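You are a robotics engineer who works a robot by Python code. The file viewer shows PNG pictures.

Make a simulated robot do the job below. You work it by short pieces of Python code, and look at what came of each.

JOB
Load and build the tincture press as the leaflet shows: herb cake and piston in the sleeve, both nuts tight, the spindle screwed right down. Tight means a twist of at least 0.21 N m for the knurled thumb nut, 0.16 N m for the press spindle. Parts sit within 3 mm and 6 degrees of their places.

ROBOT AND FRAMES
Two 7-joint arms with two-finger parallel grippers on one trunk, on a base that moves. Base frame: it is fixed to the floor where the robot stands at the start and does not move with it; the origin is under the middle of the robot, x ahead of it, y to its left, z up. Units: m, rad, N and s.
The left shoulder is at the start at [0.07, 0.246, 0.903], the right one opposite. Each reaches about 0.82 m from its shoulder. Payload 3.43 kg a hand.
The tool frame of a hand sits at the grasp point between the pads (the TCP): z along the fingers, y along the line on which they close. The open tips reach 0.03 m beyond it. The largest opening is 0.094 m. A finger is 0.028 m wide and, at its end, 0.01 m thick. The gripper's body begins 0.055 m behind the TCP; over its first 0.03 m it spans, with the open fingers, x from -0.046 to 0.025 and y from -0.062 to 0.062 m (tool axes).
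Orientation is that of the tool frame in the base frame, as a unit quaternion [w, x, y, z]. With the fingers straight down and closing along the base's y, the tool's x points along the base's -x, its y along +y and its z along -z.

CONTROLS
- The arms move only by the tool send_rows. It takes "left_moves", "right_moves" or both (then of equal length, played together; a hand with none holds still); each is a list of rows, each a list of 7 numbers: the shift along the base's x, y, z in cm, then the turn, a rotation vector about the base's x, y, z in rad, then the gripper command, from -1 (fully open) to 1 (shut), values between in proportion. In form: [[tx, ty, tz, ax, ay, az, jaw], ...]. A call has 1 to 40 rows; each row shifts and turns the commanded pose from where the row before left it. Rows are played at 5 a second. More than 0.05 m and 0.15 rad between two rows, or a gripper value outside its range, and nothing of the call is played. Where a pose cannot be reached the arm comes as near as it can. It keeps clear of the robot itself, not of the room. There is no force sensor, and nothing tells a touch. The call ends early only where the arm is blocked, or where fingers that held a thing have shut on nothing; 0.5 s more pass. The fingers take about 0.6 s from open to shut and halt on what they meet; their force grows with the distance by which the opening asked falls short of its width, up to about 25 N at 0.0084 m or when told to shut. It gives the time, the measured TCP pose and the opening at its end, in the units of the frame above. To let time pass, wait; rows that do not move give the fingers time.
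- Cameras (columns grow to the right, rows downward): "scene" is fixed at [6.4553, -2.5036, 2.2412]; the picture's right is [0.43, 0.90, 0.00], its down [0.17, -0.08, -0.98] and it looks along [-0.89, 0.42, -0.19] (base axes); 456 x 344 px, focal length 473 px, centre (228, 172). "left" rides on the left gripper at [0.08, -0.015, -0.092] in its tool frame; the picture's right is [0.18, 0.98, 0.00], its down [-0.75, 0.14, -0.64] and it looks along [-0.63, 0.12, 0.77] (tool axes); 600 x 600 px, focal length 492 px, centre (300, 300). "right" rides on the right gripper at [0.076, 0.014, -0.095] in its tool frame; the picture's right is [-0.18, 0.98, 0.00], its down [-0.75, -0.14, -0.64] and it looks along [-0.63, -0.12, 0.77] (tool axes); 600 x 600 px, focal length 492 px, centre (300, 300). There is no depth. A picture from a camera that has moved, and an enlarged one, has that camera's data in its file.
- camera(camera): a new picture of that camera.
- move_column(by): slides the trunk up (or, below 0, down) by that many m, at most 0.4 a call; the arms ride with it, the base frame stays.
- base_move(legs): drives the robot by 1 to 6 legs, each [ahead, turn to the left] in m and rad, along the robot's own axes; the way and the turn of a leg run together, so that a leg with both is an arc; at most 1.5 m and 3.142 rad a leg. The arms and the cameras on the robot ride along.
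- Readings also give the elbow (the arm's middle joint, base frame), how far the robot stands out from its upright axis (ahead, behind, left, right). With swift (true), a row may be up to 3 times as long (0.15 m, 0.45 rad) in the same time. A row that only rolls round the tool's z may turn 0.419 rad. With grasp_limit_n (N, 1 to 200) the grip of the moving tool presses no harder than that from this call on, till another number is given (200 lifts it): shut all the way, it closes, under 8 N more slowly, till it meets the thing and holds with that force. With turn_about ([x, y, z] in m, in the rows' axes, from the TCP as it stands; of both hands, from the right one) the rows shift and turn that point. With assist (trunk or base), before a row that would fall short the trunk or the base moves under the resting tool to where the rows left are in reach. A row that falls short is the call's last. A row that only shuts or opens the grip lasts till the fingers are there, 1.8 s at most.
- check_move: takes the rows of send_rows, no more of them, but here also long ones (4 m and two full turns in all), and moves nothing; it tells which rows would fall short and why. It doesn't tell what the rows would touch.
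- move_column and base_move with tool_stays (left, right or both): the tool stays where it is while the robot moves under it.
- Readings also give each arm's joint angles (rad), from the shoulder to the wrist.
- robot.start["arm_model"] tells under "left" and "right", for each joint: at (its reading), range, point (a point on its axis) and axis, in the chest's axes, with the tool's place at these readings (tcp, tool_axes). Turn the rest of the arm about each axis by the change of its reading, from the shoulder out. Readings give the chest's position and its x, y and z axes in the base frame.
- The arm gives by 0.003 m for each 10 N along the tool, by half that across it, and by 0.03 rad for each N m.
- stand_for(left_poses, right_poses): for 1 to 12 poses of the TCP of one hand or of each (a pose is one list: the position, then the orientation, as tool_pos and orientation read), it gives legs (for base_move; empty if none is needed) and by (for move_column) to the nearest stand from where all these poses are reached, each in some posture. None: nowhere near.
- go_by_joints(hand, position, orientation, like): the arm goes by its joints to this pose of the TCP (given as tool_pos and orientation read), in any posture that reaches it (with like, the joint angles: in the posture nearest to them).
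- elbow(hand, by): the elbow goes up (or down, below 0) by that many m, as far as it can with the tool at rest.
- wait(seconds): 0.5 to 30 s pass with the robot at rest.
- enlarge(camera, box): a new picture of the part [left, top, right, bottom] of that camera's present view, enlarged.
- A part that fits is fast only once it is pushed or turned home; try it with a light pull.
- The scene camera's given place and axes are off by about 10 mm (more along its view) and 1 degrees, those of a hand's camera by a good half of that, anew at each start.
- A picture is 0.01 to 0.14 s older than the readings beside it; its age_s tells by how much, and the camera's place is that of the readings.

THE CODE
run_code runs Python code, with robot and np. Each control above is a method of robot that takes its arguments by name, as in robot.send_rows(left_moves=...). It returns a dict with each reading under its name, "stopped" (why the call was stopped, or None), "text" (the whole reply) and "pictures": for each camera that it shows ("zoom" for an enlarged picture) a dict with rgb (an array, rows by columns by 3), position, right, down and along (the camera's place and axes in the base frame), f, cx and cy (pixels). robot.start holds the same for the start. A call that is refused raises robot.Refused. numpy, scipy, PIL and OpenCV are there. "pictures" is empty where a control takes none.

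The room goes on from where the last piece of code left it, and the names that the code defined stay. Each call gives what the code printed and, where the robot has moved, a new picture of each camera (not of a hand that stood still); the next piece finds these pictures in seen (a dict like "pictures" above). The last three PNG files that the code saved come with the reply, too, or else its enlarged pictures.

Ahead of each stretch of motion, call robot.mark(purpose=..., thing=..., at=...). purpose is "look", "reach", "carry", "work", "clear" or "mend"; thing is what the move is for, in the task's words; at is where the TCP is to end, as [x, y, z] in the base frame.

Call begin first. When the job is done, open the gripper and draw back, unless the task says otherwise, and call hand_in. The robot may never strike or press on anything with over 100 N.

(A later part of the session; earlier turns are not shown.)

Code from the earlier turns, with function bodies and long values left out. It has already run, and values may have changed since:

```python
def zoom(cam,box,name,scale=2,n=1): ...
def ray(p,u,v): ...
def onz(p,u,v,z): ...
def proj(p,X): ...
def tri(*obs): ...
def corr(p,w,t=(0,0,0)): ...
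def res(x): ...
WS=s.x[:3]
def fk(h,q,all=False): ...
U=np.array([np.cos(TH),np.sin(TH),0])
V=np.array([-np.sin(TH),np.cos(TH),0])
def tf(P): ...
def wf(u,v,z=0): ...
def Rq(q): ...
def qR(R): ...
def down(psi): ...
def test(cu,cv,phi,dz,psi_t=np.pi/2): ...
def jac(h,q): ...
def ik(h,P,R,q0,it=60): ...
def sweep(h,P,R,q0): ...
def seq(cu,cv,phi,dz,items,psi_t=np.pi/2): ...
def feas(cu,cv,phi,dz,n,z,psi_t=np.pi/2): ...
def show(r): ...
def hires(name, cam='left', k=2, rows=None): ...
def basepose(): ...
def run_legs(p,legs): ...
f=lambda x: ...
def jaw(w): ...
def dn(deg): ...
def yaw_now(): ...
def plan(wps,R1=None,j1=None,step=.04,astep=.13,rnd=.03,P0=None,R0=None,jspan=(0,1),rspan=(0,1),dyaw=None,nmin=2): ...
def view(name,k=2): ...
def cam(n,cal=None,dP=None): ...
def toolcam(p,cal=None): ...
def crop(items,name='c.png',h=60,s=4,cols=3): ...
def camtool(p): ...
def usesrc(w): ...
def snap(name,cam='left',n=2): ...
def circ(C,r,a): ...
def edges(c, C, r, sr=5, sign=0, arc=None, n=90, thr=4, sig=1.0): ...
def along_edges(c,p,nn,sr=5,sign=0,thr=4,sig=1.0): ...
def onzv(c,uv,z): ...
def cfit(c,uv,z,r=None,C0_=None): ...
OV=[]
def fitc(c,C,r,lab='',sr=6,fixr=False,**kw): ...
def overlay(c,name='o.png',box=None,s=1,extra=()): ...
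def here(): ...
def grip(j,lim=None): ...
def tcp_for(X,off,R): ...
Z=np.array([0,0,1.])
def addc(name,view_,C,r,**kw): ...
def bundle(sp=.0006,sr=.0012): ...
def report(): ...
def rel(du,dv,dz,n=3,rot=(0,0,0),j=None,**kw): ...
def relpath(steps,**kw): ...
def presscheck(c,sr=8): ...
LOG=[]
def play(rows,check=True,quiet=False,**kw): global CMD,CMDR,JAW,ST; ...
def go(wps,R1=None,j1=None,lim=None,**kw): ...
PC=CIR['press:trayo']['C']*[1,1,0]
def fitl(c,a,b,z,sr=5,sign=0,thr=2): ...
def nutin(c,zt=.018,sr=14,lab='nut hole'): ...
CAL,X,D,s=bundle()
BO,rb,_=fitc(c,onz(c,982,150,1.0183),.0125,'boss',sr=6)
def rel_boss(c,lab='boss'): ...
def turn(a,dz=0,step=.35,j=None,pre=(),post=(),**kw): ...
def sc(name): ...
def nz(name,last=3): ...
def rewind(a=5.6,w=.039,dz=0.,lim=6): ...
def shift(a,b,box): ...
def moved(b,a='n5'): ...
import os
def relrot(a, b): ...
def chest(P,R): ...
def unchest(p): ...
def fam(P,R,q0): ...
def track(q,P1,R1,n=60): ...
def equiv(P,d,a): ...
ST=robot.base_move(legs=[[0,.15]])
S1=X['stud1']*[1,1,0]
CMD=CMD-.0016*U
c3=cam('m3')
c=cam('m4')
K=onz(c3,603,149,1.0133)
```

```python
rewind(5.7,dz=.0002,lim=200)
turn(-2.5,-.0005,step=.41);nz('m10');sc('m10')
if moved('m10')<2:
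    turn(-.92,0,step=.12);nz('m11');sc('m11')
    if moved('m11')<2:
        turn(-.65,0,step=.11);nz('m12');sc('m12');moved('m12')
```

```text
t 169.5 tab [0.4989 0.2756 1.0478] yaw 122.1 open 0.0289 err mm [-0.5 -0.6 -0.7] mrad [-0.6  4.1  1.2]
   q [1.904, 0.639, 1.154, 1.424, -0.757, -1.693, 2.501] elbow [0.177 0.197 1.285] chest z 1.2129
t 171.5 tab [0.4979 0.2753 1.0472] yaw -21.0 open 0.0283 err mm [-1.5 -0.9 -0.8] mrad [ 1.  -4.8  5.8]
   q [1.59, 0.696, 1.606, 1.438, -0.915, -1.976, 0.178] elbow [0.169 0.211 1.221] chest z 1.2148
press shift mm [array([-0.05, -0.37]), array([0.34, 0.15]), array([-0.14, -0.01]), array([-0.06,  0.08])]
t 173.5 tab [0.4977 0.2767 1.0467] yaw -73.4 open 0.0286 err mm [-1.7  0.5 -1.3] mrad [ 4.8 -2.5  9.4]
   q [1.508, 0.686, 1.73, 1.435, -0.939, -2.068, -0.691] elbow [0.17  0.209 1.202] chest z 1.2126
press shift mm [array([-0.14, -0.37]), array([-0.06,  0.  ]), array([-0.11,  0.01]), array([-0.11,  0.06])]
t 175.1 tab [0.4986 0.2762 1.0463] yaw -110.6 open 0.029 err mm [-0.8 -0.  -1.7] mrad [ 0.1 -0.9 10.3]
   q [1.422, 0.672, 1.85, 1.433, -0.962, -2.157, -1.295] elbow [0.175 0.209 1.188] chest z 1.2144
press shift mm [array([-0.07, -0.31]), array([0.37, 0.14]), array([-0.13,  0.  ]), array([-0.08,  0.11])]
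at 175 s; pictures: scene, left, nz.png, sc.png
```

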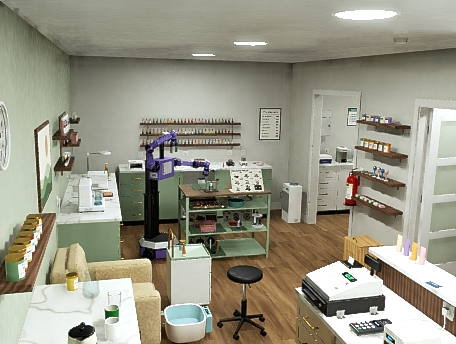

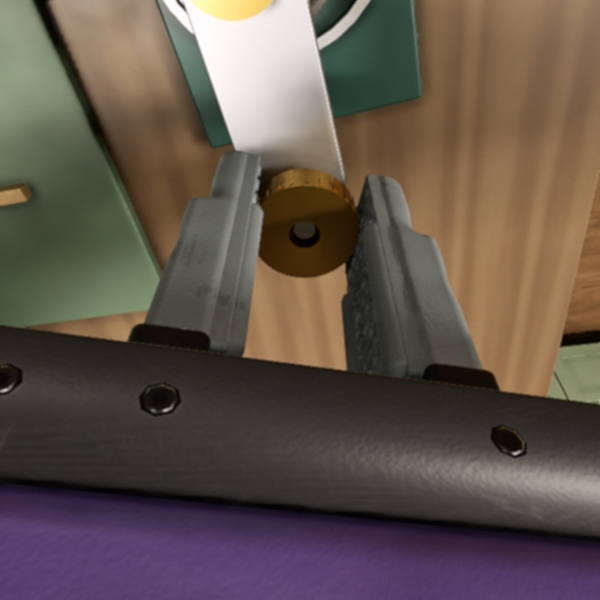

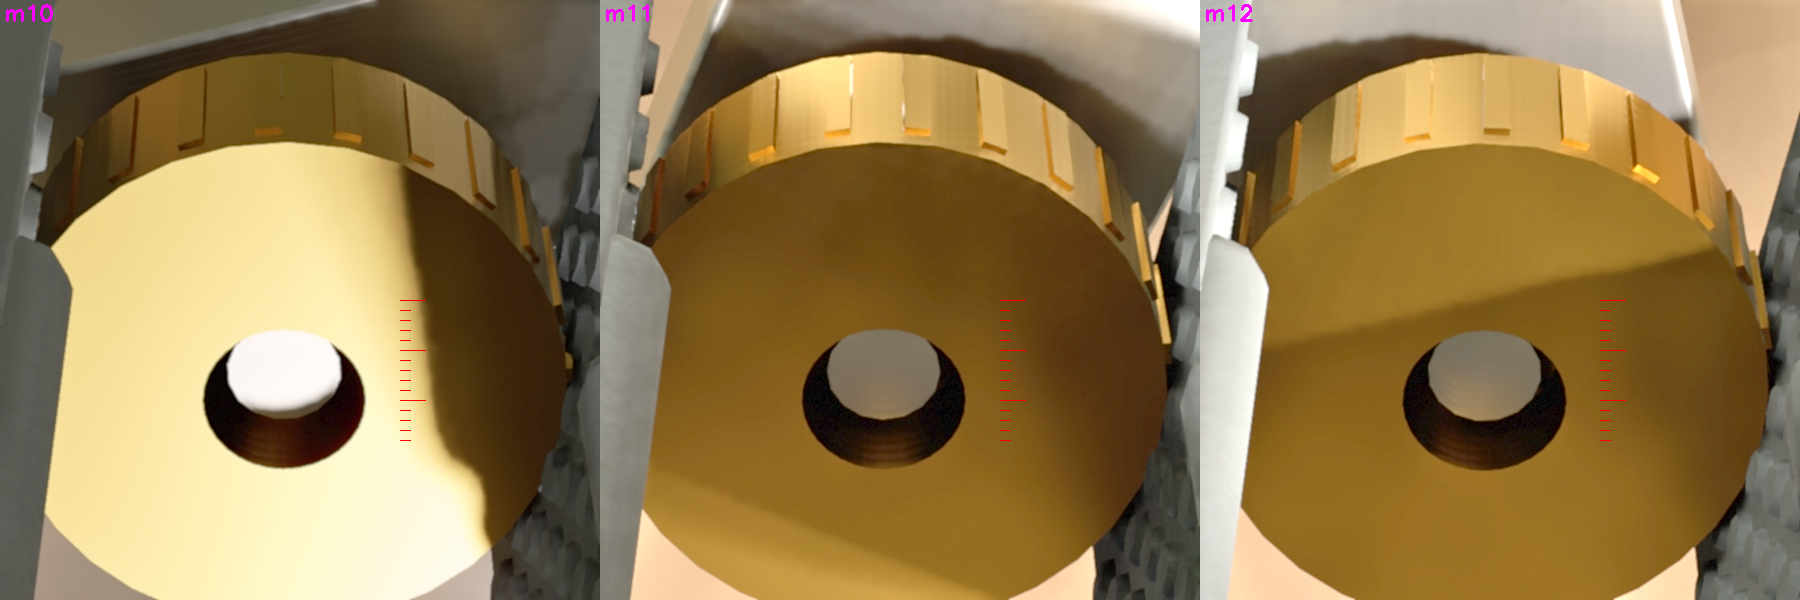

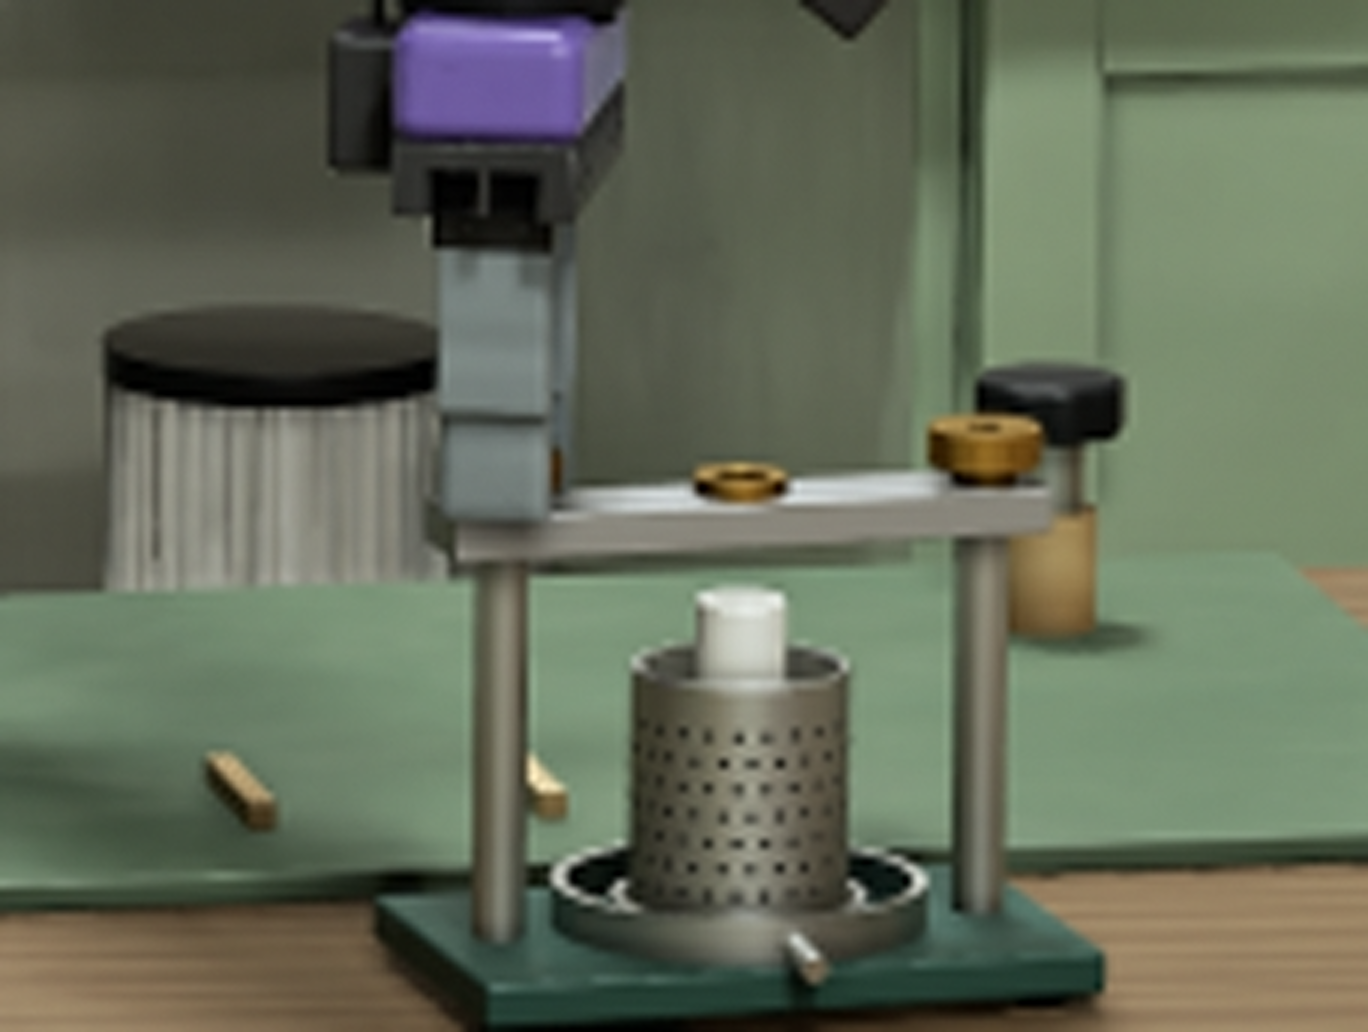

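```python
turn(-.65,0,step=.11);nz('m13')
```

```text
t 176.7 tab [0.4988 0.2765 1.0463] yaw -148.1 open 0.0293 err mm [-0.6  0.3 -1.7] mrad [-0.9 -1.8  5.6]
   q [1.339, 0.646, 1.974, 1.431, -0.981, -2.258, -1.901] elbow [0.178 0.204 1.169] chest z 1.2144
at 177 s; pictures: scene, left, nz.png
```

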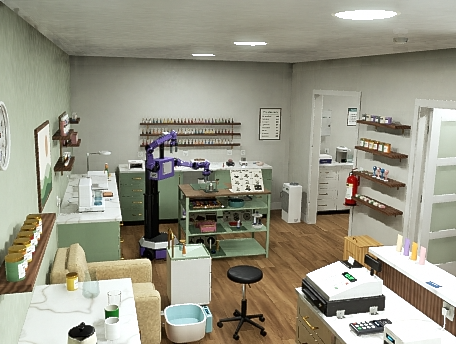

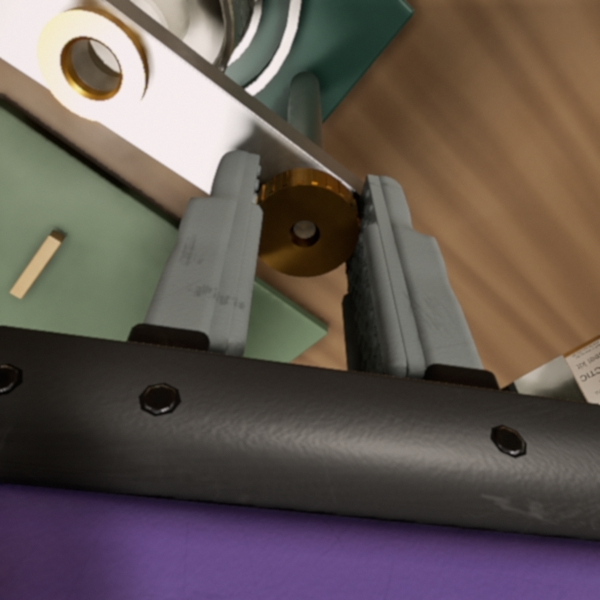

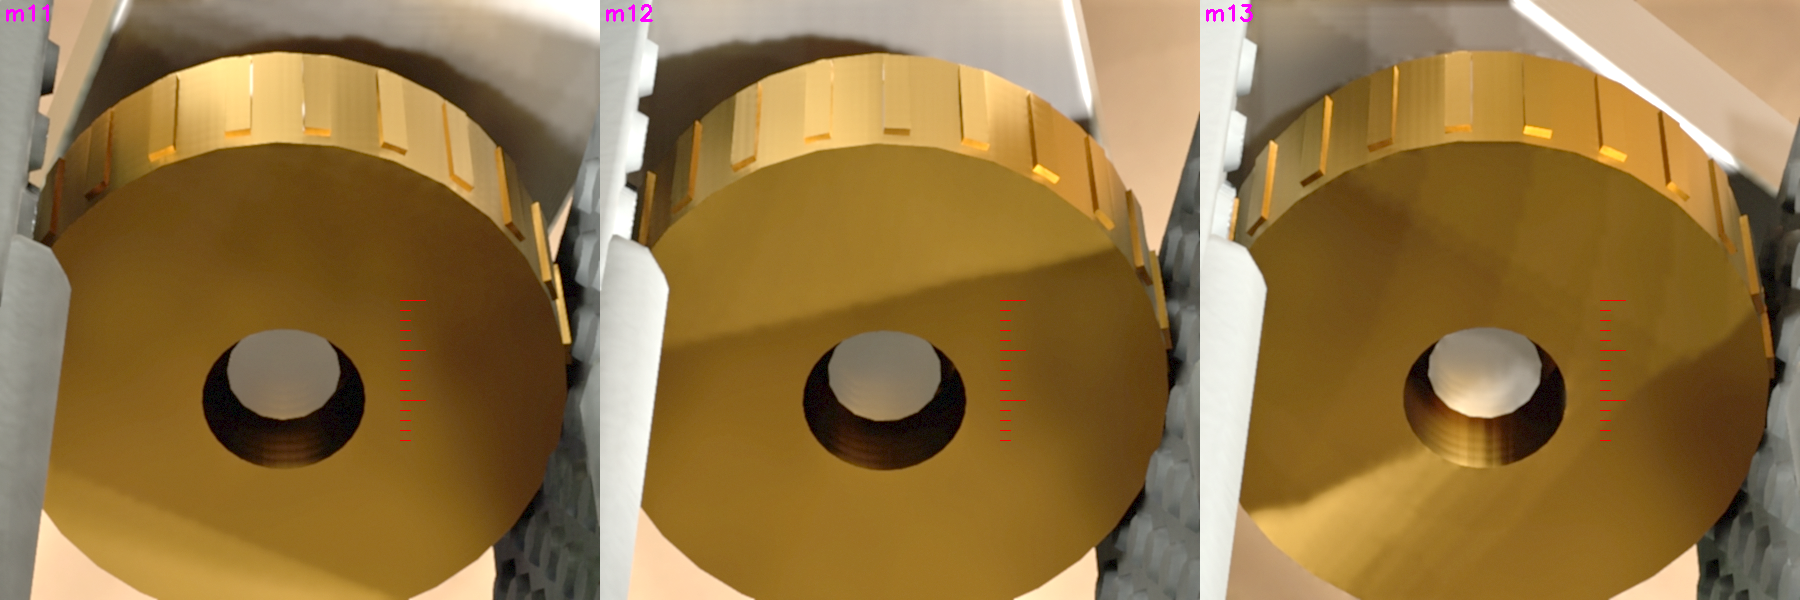

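```python
robot.mark(purpose='clear',thing='knurled thumb nut',at=(CMD*[1,1,0]+Z*1.085).tolist())
grip(jaw(.044))
SP=wf(.114,.517,.963)
print(tf(onz(cam('p2'),1085,760,.925)))
robot.mark(purpose='reach',thing='press spindle',at=(SP+Z*.012).tolist())
go([CMD*[1,1,0]+Z*1.088,wf(.40,.31,1.088),SP*[1,1,0]+Z*1.055,SP*[1,1,0]+Z*1.018],dn(0),jaw(.066),dyaw=np.radians(148),rspan=(.05,.97),jspan=(.1,.6),astep=.145,rnd=.025)
p=view('q1');zq=zoom('scene',[208,168,226,186],'sc.png',3,3)
```

```text
t 177.2 tab [0.4982 0.2755 1.046 ] yaw -148.3 open 0.0444 err mm [-1.2 -0.7 -2. ] mrad [-0.8 -1.6  4.2]
   q [1.339, 0.649, 1.974, 1.433, -0.981, -2.257, -1.902] elbow [0.176 0.206 1.169] chest z 1.2144
[0.1192 0.5234 0.925 ]
t 182.4 tab [0.1134 0.5171 1.0152] yaw -0.1 open 0.0641 err mm [-0.6  0.1 -2.8] mrad [ 2.6  0.7 -1.4]
   q [1.466, 1.197, 1.717, 0.838, -1.012, -1.923, -0.592] elbow [0.023 0.193 1.206] chest z 1.2149
at 182 s; pictures: scene, left, v.png, sc.png
```

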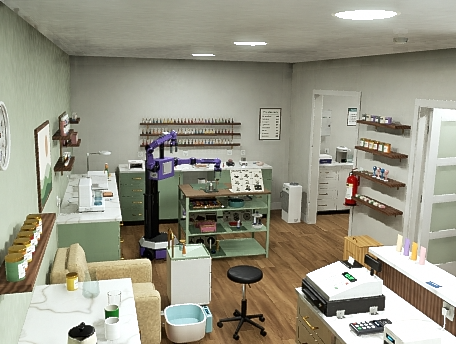

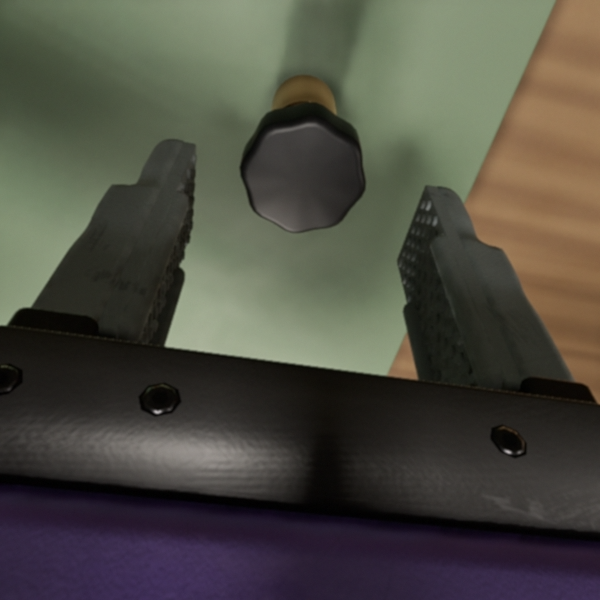

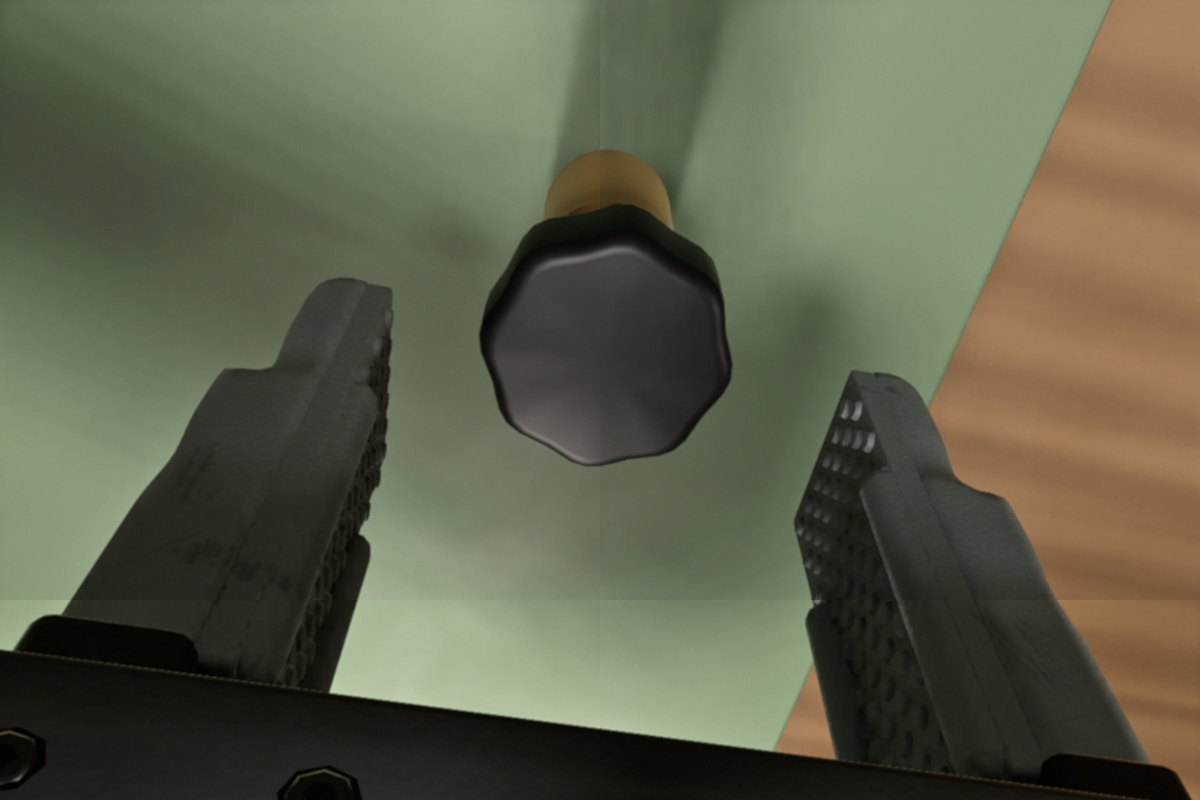

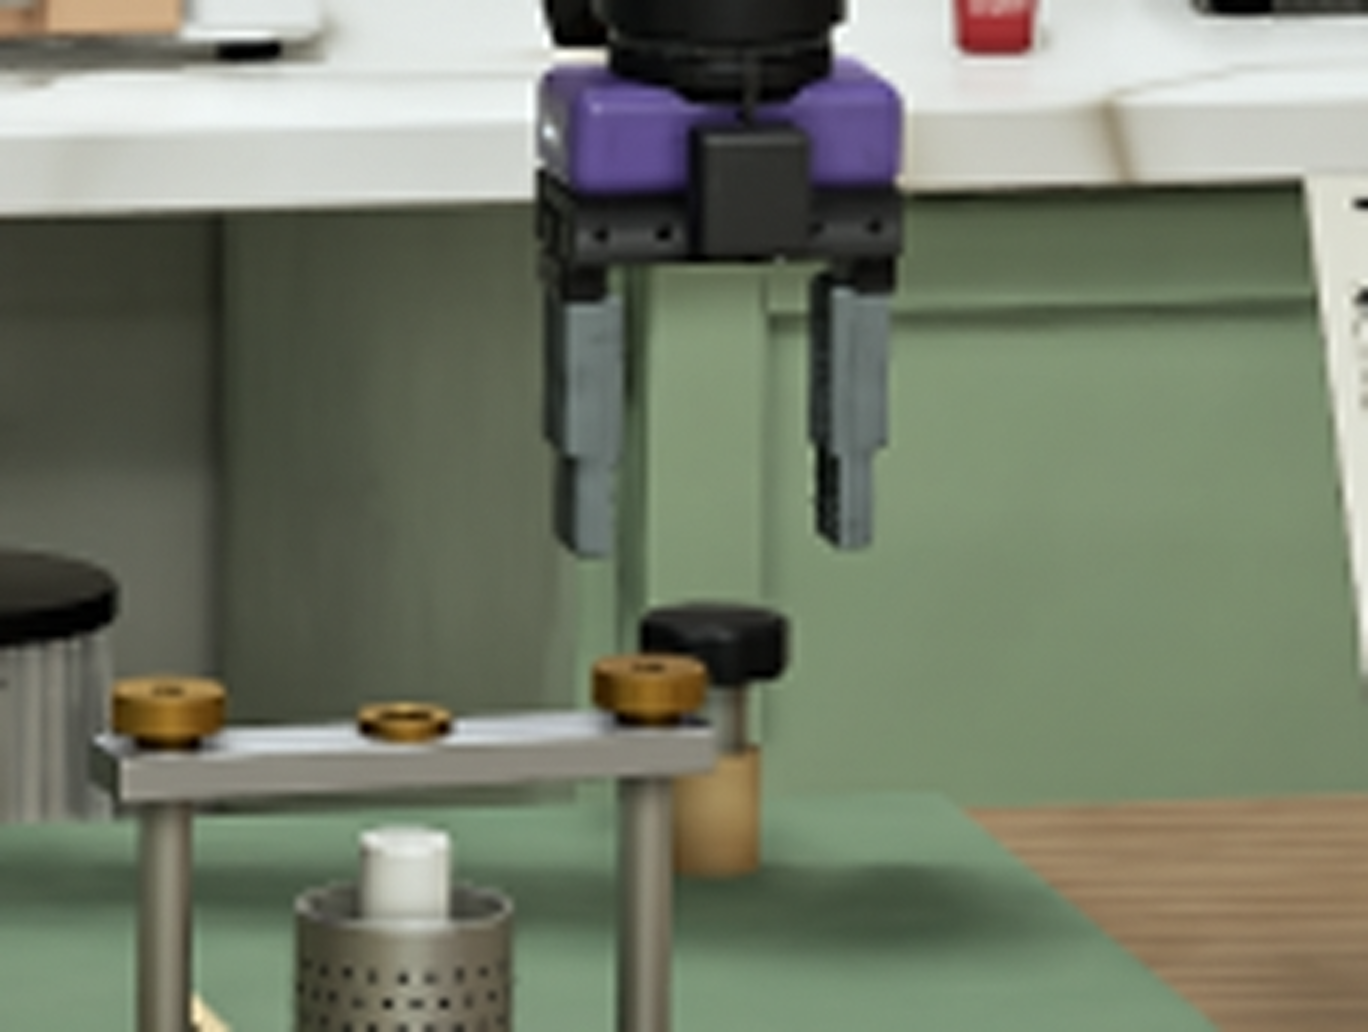

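```python
c=cam('q1');Ch,rh,_=fitc(c,SP*[1,1,0]+Z*.8906,.013,'holder base',sr=8,arc=(-75,75))
c2=cam('p2');fitc(c2,Ch,rh,'holder base p2',sr=8,arc=(-75,75));OV.pop()
lob=[(731,367),(676,449),(591,465),(512,424),(480,340)]
for z in(.957,.960,.963):
    C,r,_=cfit(c,lob,z);Q=onzv(c,lob,z)-C;print(tf(C),r,np.degrees(np.arctan2(Q@V,Q@U)).round(0))
top=[(622,247),(705,284),(722,365),(672,444),(592,460),(515,421),(493,343),(538,266)]
for z in(.960,.963,.965):print(tf(onzv(c,top,z).mean(0)))
overlay(c,'v.png',box=[400,100,800,500],s=2)
print(tf(tri((c,607,352),(cam('a1',dP=D['a1']),507,412))[0]))
zqc=corr(zq,WS);dd=(SP-zqc['position'])@zqc['along'];k=dd/zq['f']/3/.976;print('top below tips',(620-549)*k,'knob h',(672-620)*k,'holder top',(752-620)*k,'mat',(867-620)*k)
```

```text
holder base [0.1163 0.5173 0.8906] r 0.0140 n 38 38 rms 0.03
holder base p2 [0.1157 0.5168 0.8906] r 0.0139 n 26 26 rms 0.03
[0.1174 0.518  0.957 ] 0.022141452018348908 [ 95.  44.   2. -42. -87.]
[0.1159 0.5177 0.96  ] 0.02170990059507662 [ 95.  44.   2. -42. -87.]
[0.115 0.517 0.963] 0.02085352300668676 [ 96.  46.   3. -42. -88.]
[0.1163 0.5174 0.96  ]
[0.1149 0.5171 0.963 ]
[0.1139 0.517  0.965 ]
[0.1194 0.5179 0.9512]
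top below tips 0.020516912411807028 knob h 0.015026471062168529 holder top 0.03814411885012011 mat 0.07137573754530051
at 182 s; pictures: v.png
```

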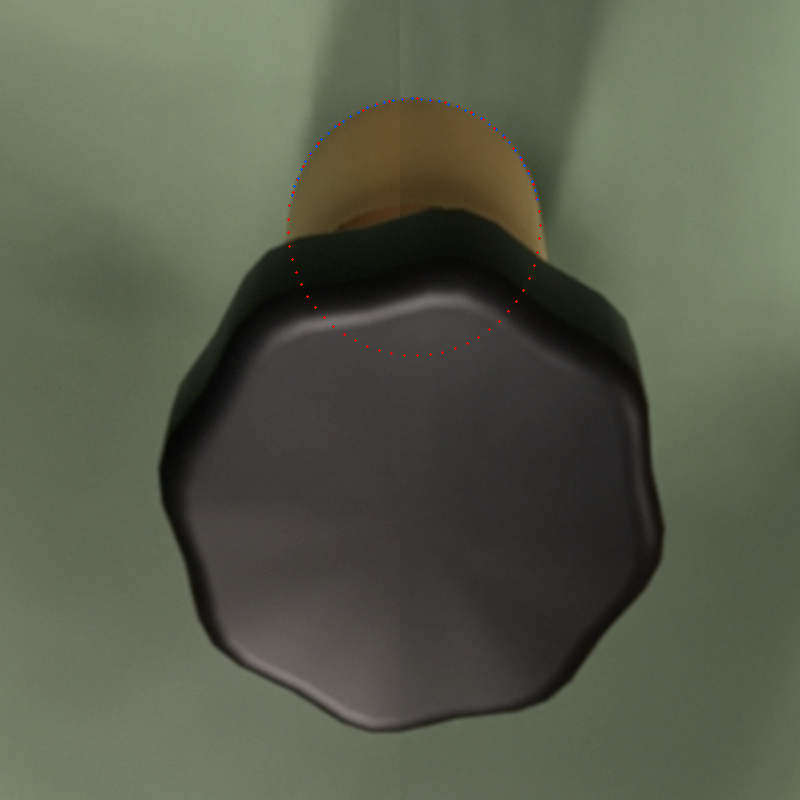

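```python
CMD=CMD-.0005*U-.001*Z
go([wf(.1162,.5172,.975)],dn(25),jaw(.058),step=.018,rspan=(0,.8))
grip(1,200)
p=view('q2');c=cam('q2');fitc(c,Ch,rh,'holder base',sr=8,arc=(-75,75));overlay(c,'q2.png');nz('q2',1)
assert .036<ST['left_opening']<.046
robot.mark(purpose='carry',thing='press spindle',at=(PC+Z*1.085).tolist())
go([CMD+Z*.05],None,step=.012)
p=view('q3');zq=zoom('scene',[208,168,226,186],'sc.png',3,3);os.remove('nz.png')
```

```text
t 184.1 tab [0.1151 0.5162 0.9748] yaw 24.8 open 0.0579 err mm [-1.1 -1.  -0.2] mrad [ 0.5  5.  -3.5]
   q [1.377, 1.176, 1.71, 0.813, -1.038, -1.803, -0.222] elbow [0.031 0.191 1.19 ] chest z 1.2145
t 185.0 tab [0.1149 0.5158 0.9748] yaw 25.0 open 0.0407 err mm [-1.3 -1.4 -0.2] mrad [-0.5  4.9  0.8]
   q [1.379, 1.176, 1.707, 0.812, -1.037, -1.803, -0.216] elbow [0.031 0.191 1.19 ] chest z 1.2145
holder base [0.1158 0.517  0.8906] r 0.0140 n 33 33 rms 0.03
t 186.9 tab [0.1152 0.5172 1.0246] yaw 25.0 open 0.0407 err mm [-1.  -0.  -0.4] mrad [-1.   6.1  0.7]
   q [1.499, 1.19, 1.696, 0.829, -0.998, -1.95, -0.14] elbow [0.028 0.193 1.211] chest z 1.2145
at 187 s; pictures: scene, left, q2.png, v.png, sc.png
```

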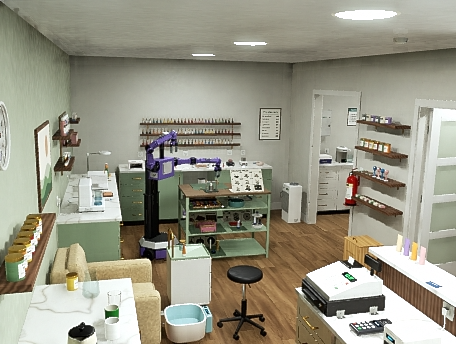

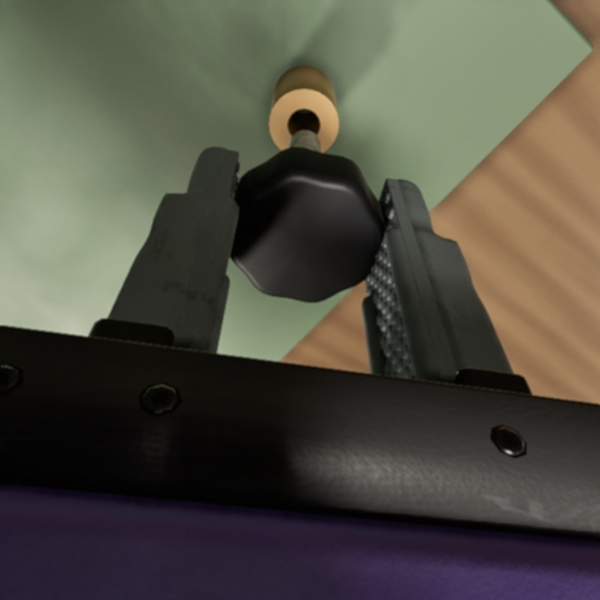

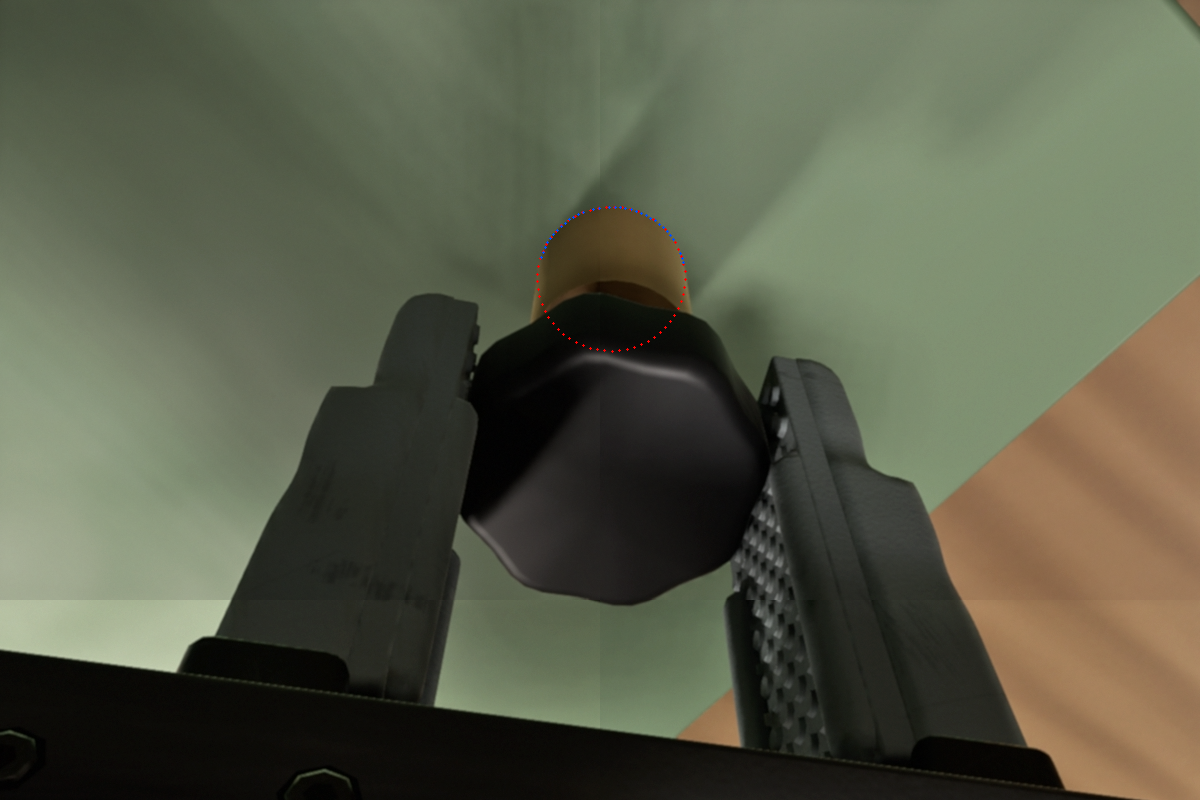

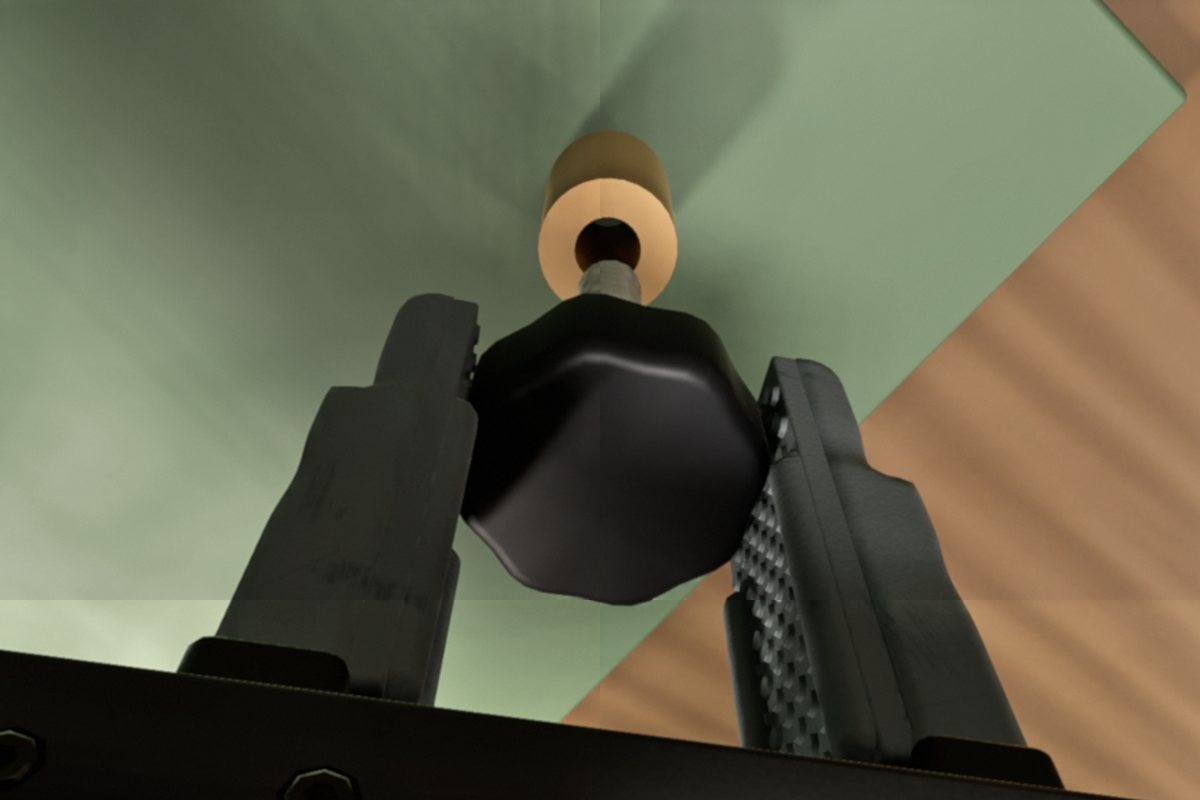

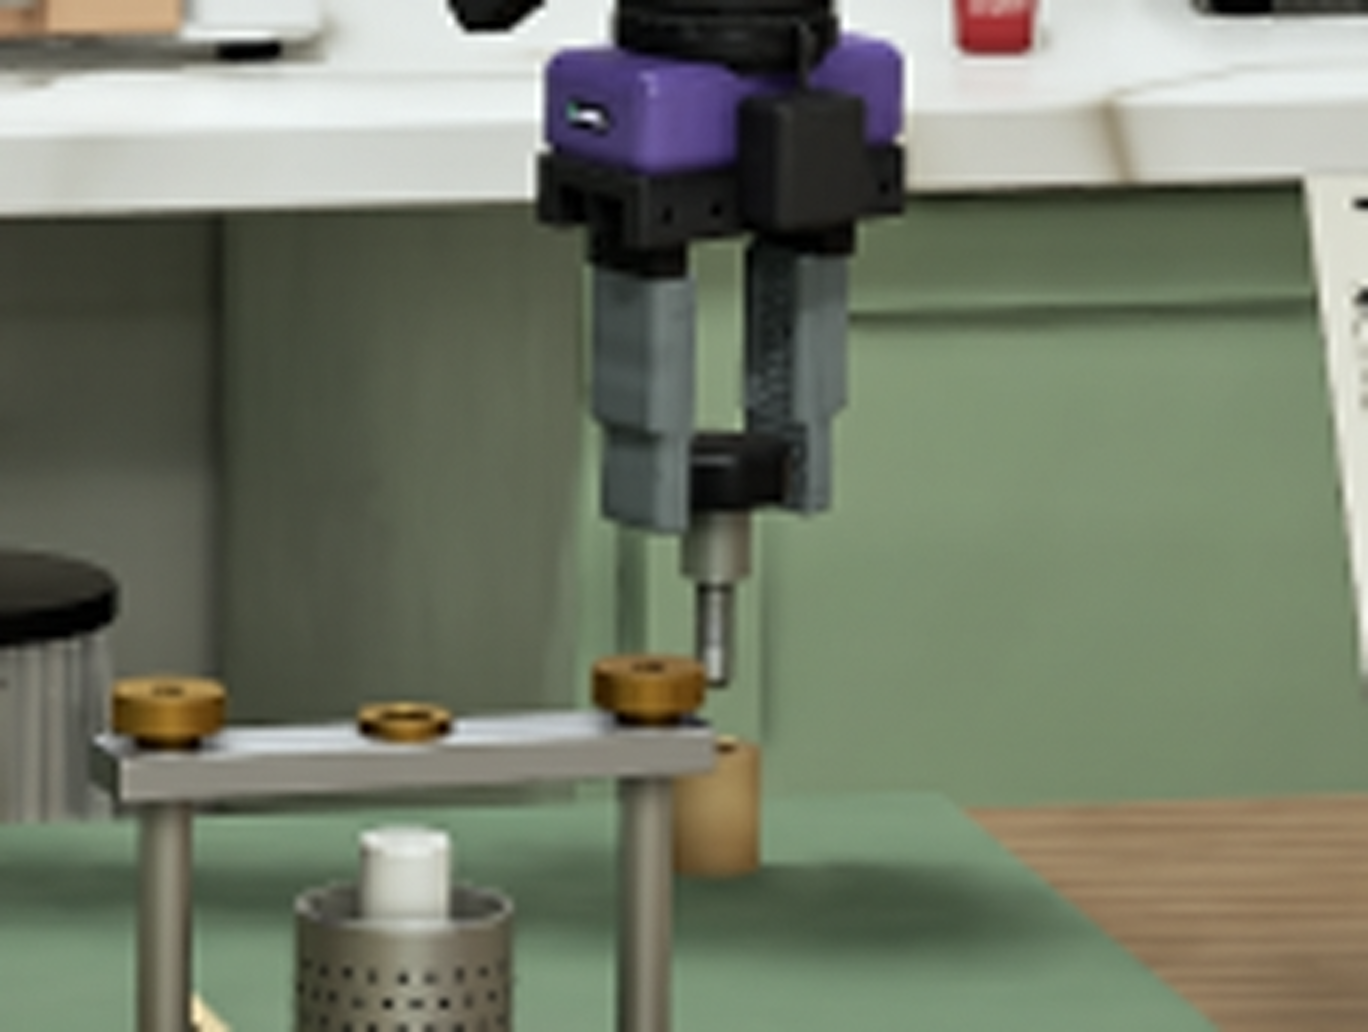

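```python
c=cam('q3');C,r,_=fitc(c,c['P']+c['R'].apply([0,0,.082]),.006,'tip',sr=6,arc=(-70,70),fixr=True);print(c['R'].inv().apply(C-c['P']))
C,r,_=fitc(c,Ch*[1,1,0]+Z*.9235,.014,'holder top',sr=6,arc=(-110,110));fitc(c,Ch,.014,'holder base',sr=6,arc=(-70,70));OV.clear()
cm=cam('n25');fitc(cm,BO,.0125,'boss n25',sr=8);presscheck(cm);OV.clear()
for yw in(125,135,145):print(yw,track(np.array(ST['left_joint angles']),PC+Z*1.11,dn(yw)))
BC=wf(.4938,.3412,0)
go([CMD*[1,1,0]+Z*1.04+.005*U,BC+Z*1.135-.06*U,BC+Z*1.133,BC+Z*1.118],dn(133),dyaw=np.radians(108),rnd=.03,astep=.145,rspan=(0,.95))
p=view('q4');c=cam('q4');C,r,_=fitc(c,c['P']+c['R'].apply([0,0,.082]),.006,'tip',sr=5,arc=(-70,70),fixr=True);print(c['R'].inv().apply(C-c['P']))
fitc(c,BC+Z*1.0183,.0125,'boss',sr=8,arc=(-110,110));presscheck(c);overlay(c,'v.png',box=[350,0,900,450],s=2);zoom('scene',[200,166,220,186],'sc.png',3,3);
```

```text
tip [0.1134 0.5159 0.9426] r 0.0060 n 1 1 rms 0.00
[ 0.0017 -0.0004  0.082 ]
holder top [0.1164 0.5177 0.9235] r 0.0142 n 55 55 rms 0.03
holder base [0.116  0.5175 0.8906] r 0.0140 n 35 35 rms 0.03
boss n25 [0.4934 0.3405 1.0183] r 0.0125 n 69 69 rms 0.07
press:trayo [0.4946 0.3418 0.9097] r 0.0500 n 43 47 rms 0.08
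press:trayi [0.4947 0.3417 0.9094] r 0.0457 n 53 56 rms 0.07
press:ringo [0.4946 0.3418 0.9056] r 0.0341 n 51 53 rms 0.06
125 (array([ 1.8276,  0.6001,  1.3864,  1.1156, -0.7052, -1.9967,  2.4954]), np.float64(0.8249461849816162))
135 (array([ 1.8394,  0.5982,  1.3652,  1.1156, -0.6965, -1.9843,  2.6616]), np.float64(0.8249335031072197))
145 (array([ 1.8512,  0.5961,  1.3439,  1.1157, -0.6877, -1.9719,  2.8277]), np.float64(0.8249205482095756))
t 190.8 tab [0.493  0.3407 1.1178] yaw 133.0 open 0.0407 err mm [-0.8 -0.5 -0.2] mrad [ 1.7 -1.6  1.7]
   q [1.84, 0.604, 1.396, 1.119, -0.693, -2.023, 2.653] elbow [0.188 0.202 1.275] chest z 1.2128
tip [0.4938 0.3405 1.0358] r 0.0060 n 14 14 rms 0.15
[ 0.0007 -0.0003  0.082 ]
boss [0.4932 0.3408 1.0183] r 0.0124 n 40 45 rms 0.09
press:trayo [0.4938 0.3416 0.9097] r 0.0502 n 24 29 rms 0.11
press:trayi [0.494  0.3417 0.9094] r 0.0456 n 23 24 rms 0.07
press:ringo [0.4936 0.3418 0.9056] r 0.0342 n 20 24 rms 0.08
at 191 s; pictures: scene, left, v.png, sc.png
```

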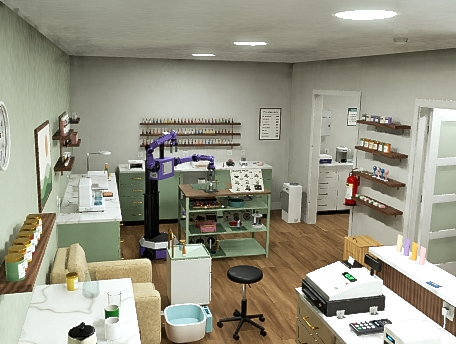

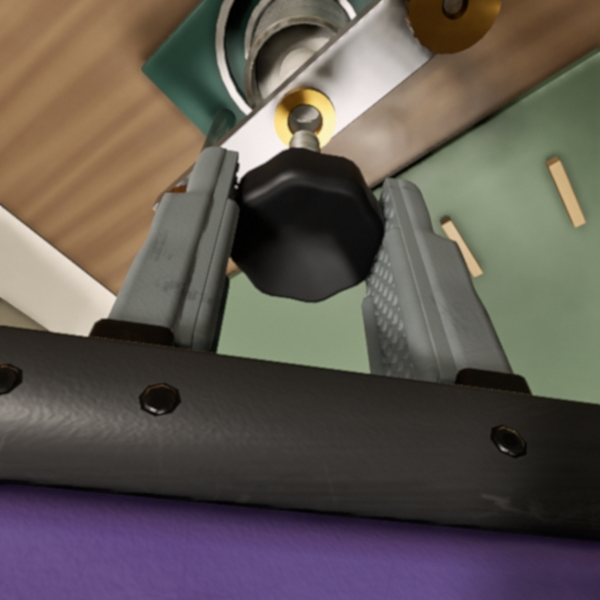

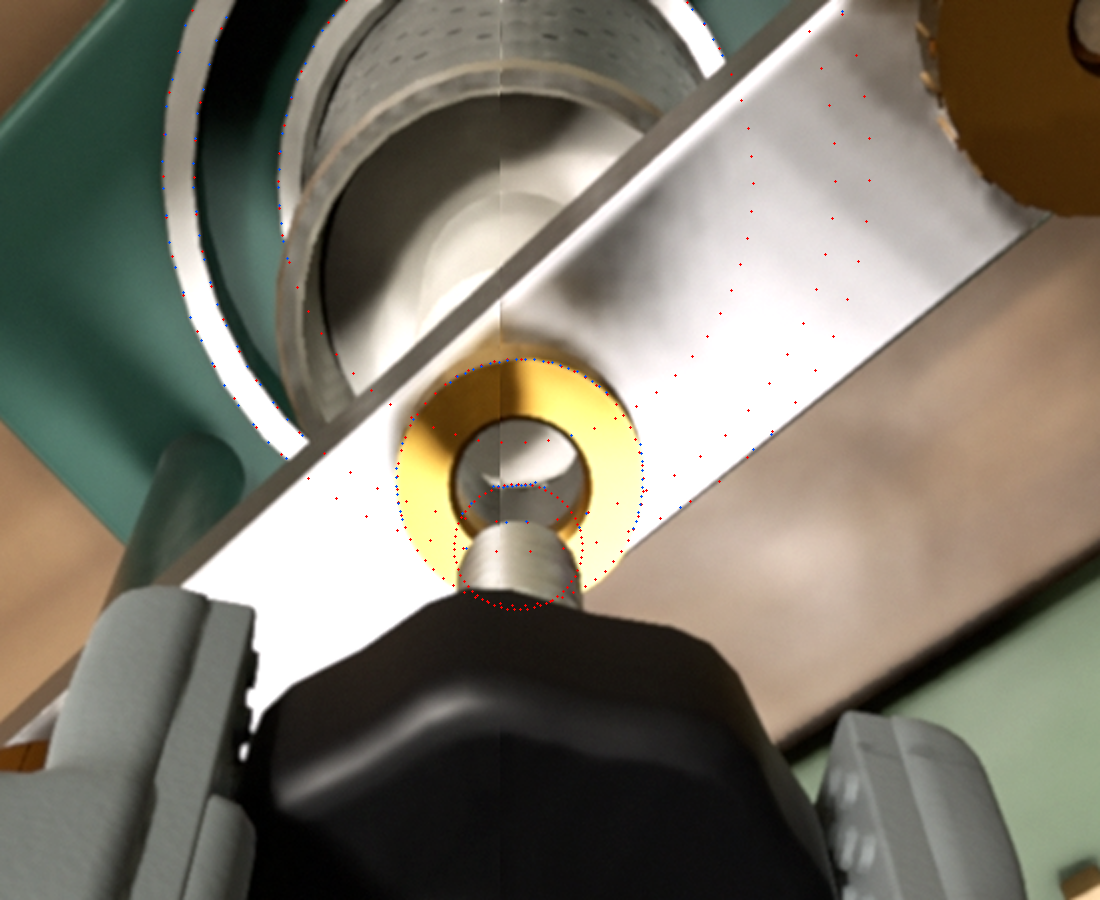

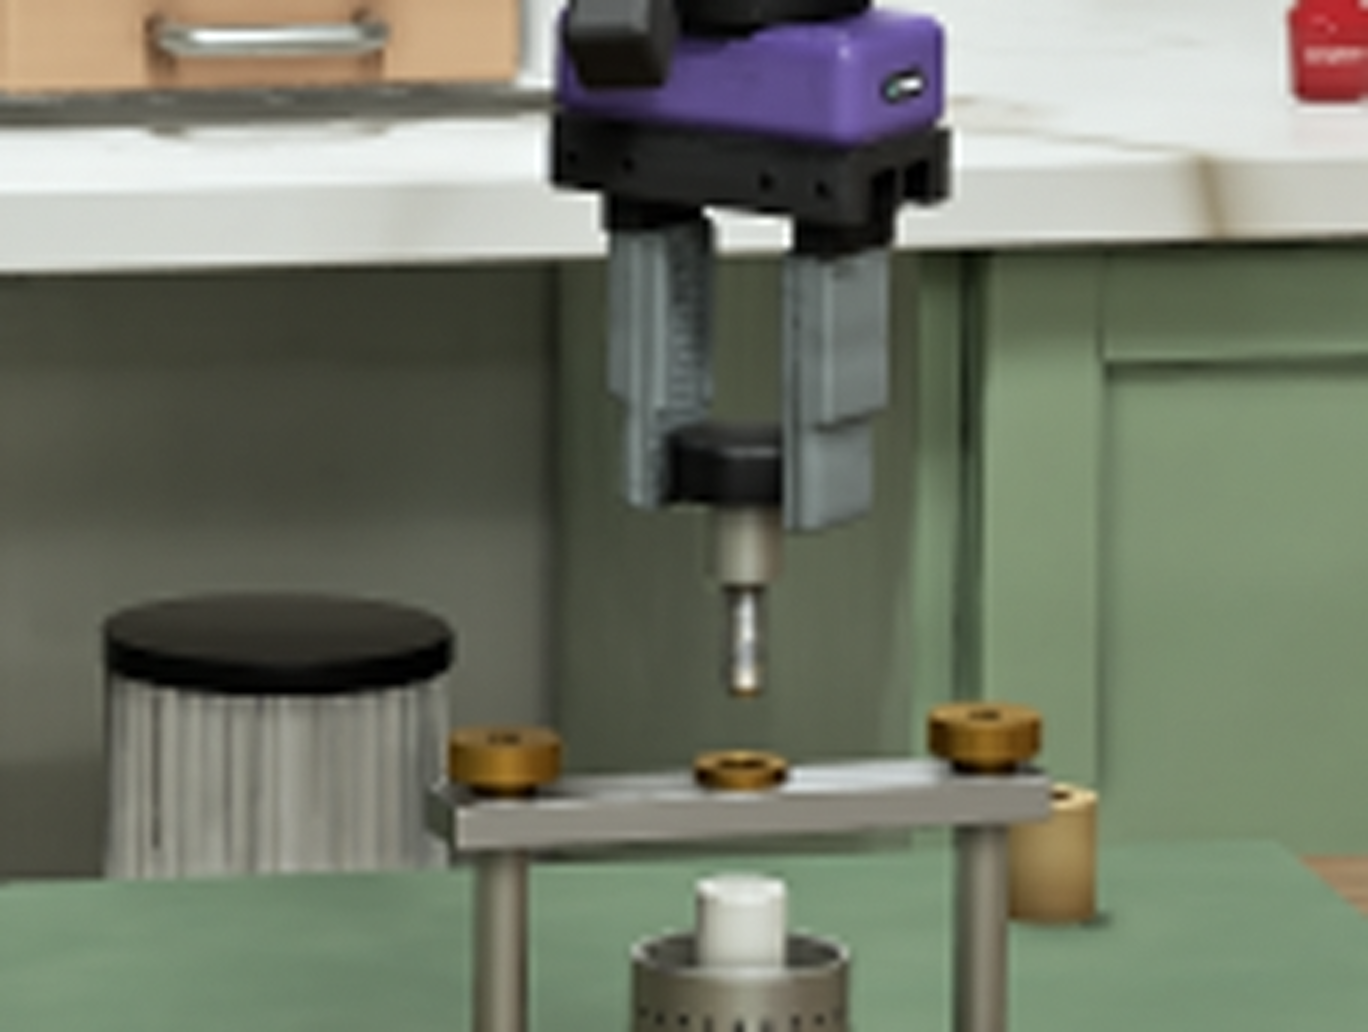

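```python
uv=np.array([(518,521),(482,533),(555,534),(464,560),(574,562)])/2+[350,0]
for zt_ in(.078,.08):
    C,r,_=cfit(c,uv,c['P'][2]-zt_);print(tf(C),r,c['R'].inv().apply(C-c['P']))
top=[(592,360),(690,376),(758,460),(727,553),(628,598),(527,577),(473,515),(497,420)]
print('knob',c['R'].inv().apply(onzv(c,top,c['P'][2]-.0135).mean(0)-c['P']))
relpath([(.0004,0,-.004),(0,0,-.007),(0,0,-.006),(0,0,-.004),(0,0,-.003),(0,0,-.002)])
p=view('q5');c=cam('q5');presscheck(c);overlay(c,'v.png');zoom('scene',[200,166,220,186],'sc.png',3,3);
```

```text
[0.4928 0.3412 1.0398] 0.005293397993110059 [-0.0004 -0.      0.078 ]
[0.4921 0.3417 1.0378] 0.005353530266263351 [-0.0012  0.0001  0.08  ]
knob [-0.0015  0.0005  0.0135]
t 192.3 tab [0.4942 0.3407 1.0935] yaw 133.0 open 0.0407 err mm [-0.  -0.5  1.5] mrad [1.3 0.7 1.3]
   q [1.789, 0.614, 1.41, 1.138, -0.749, -1.976, 2.635] elbow [0.187 0.202 1.265] chest z 1.2131
press:trayo [0.494  0.342  0.9097] r 0.0500 n 23 25 rms 0.08
press:trayi [0.4944 0.3425 0.9094] r 0.0452 n 25 26 rms 0.10
press:ringo [0.4939 0.3421 0.9056] r 0.0342 n 25 29 rms 0.08
at 192 s; pictures: scene, left, v.png, sc.png
```

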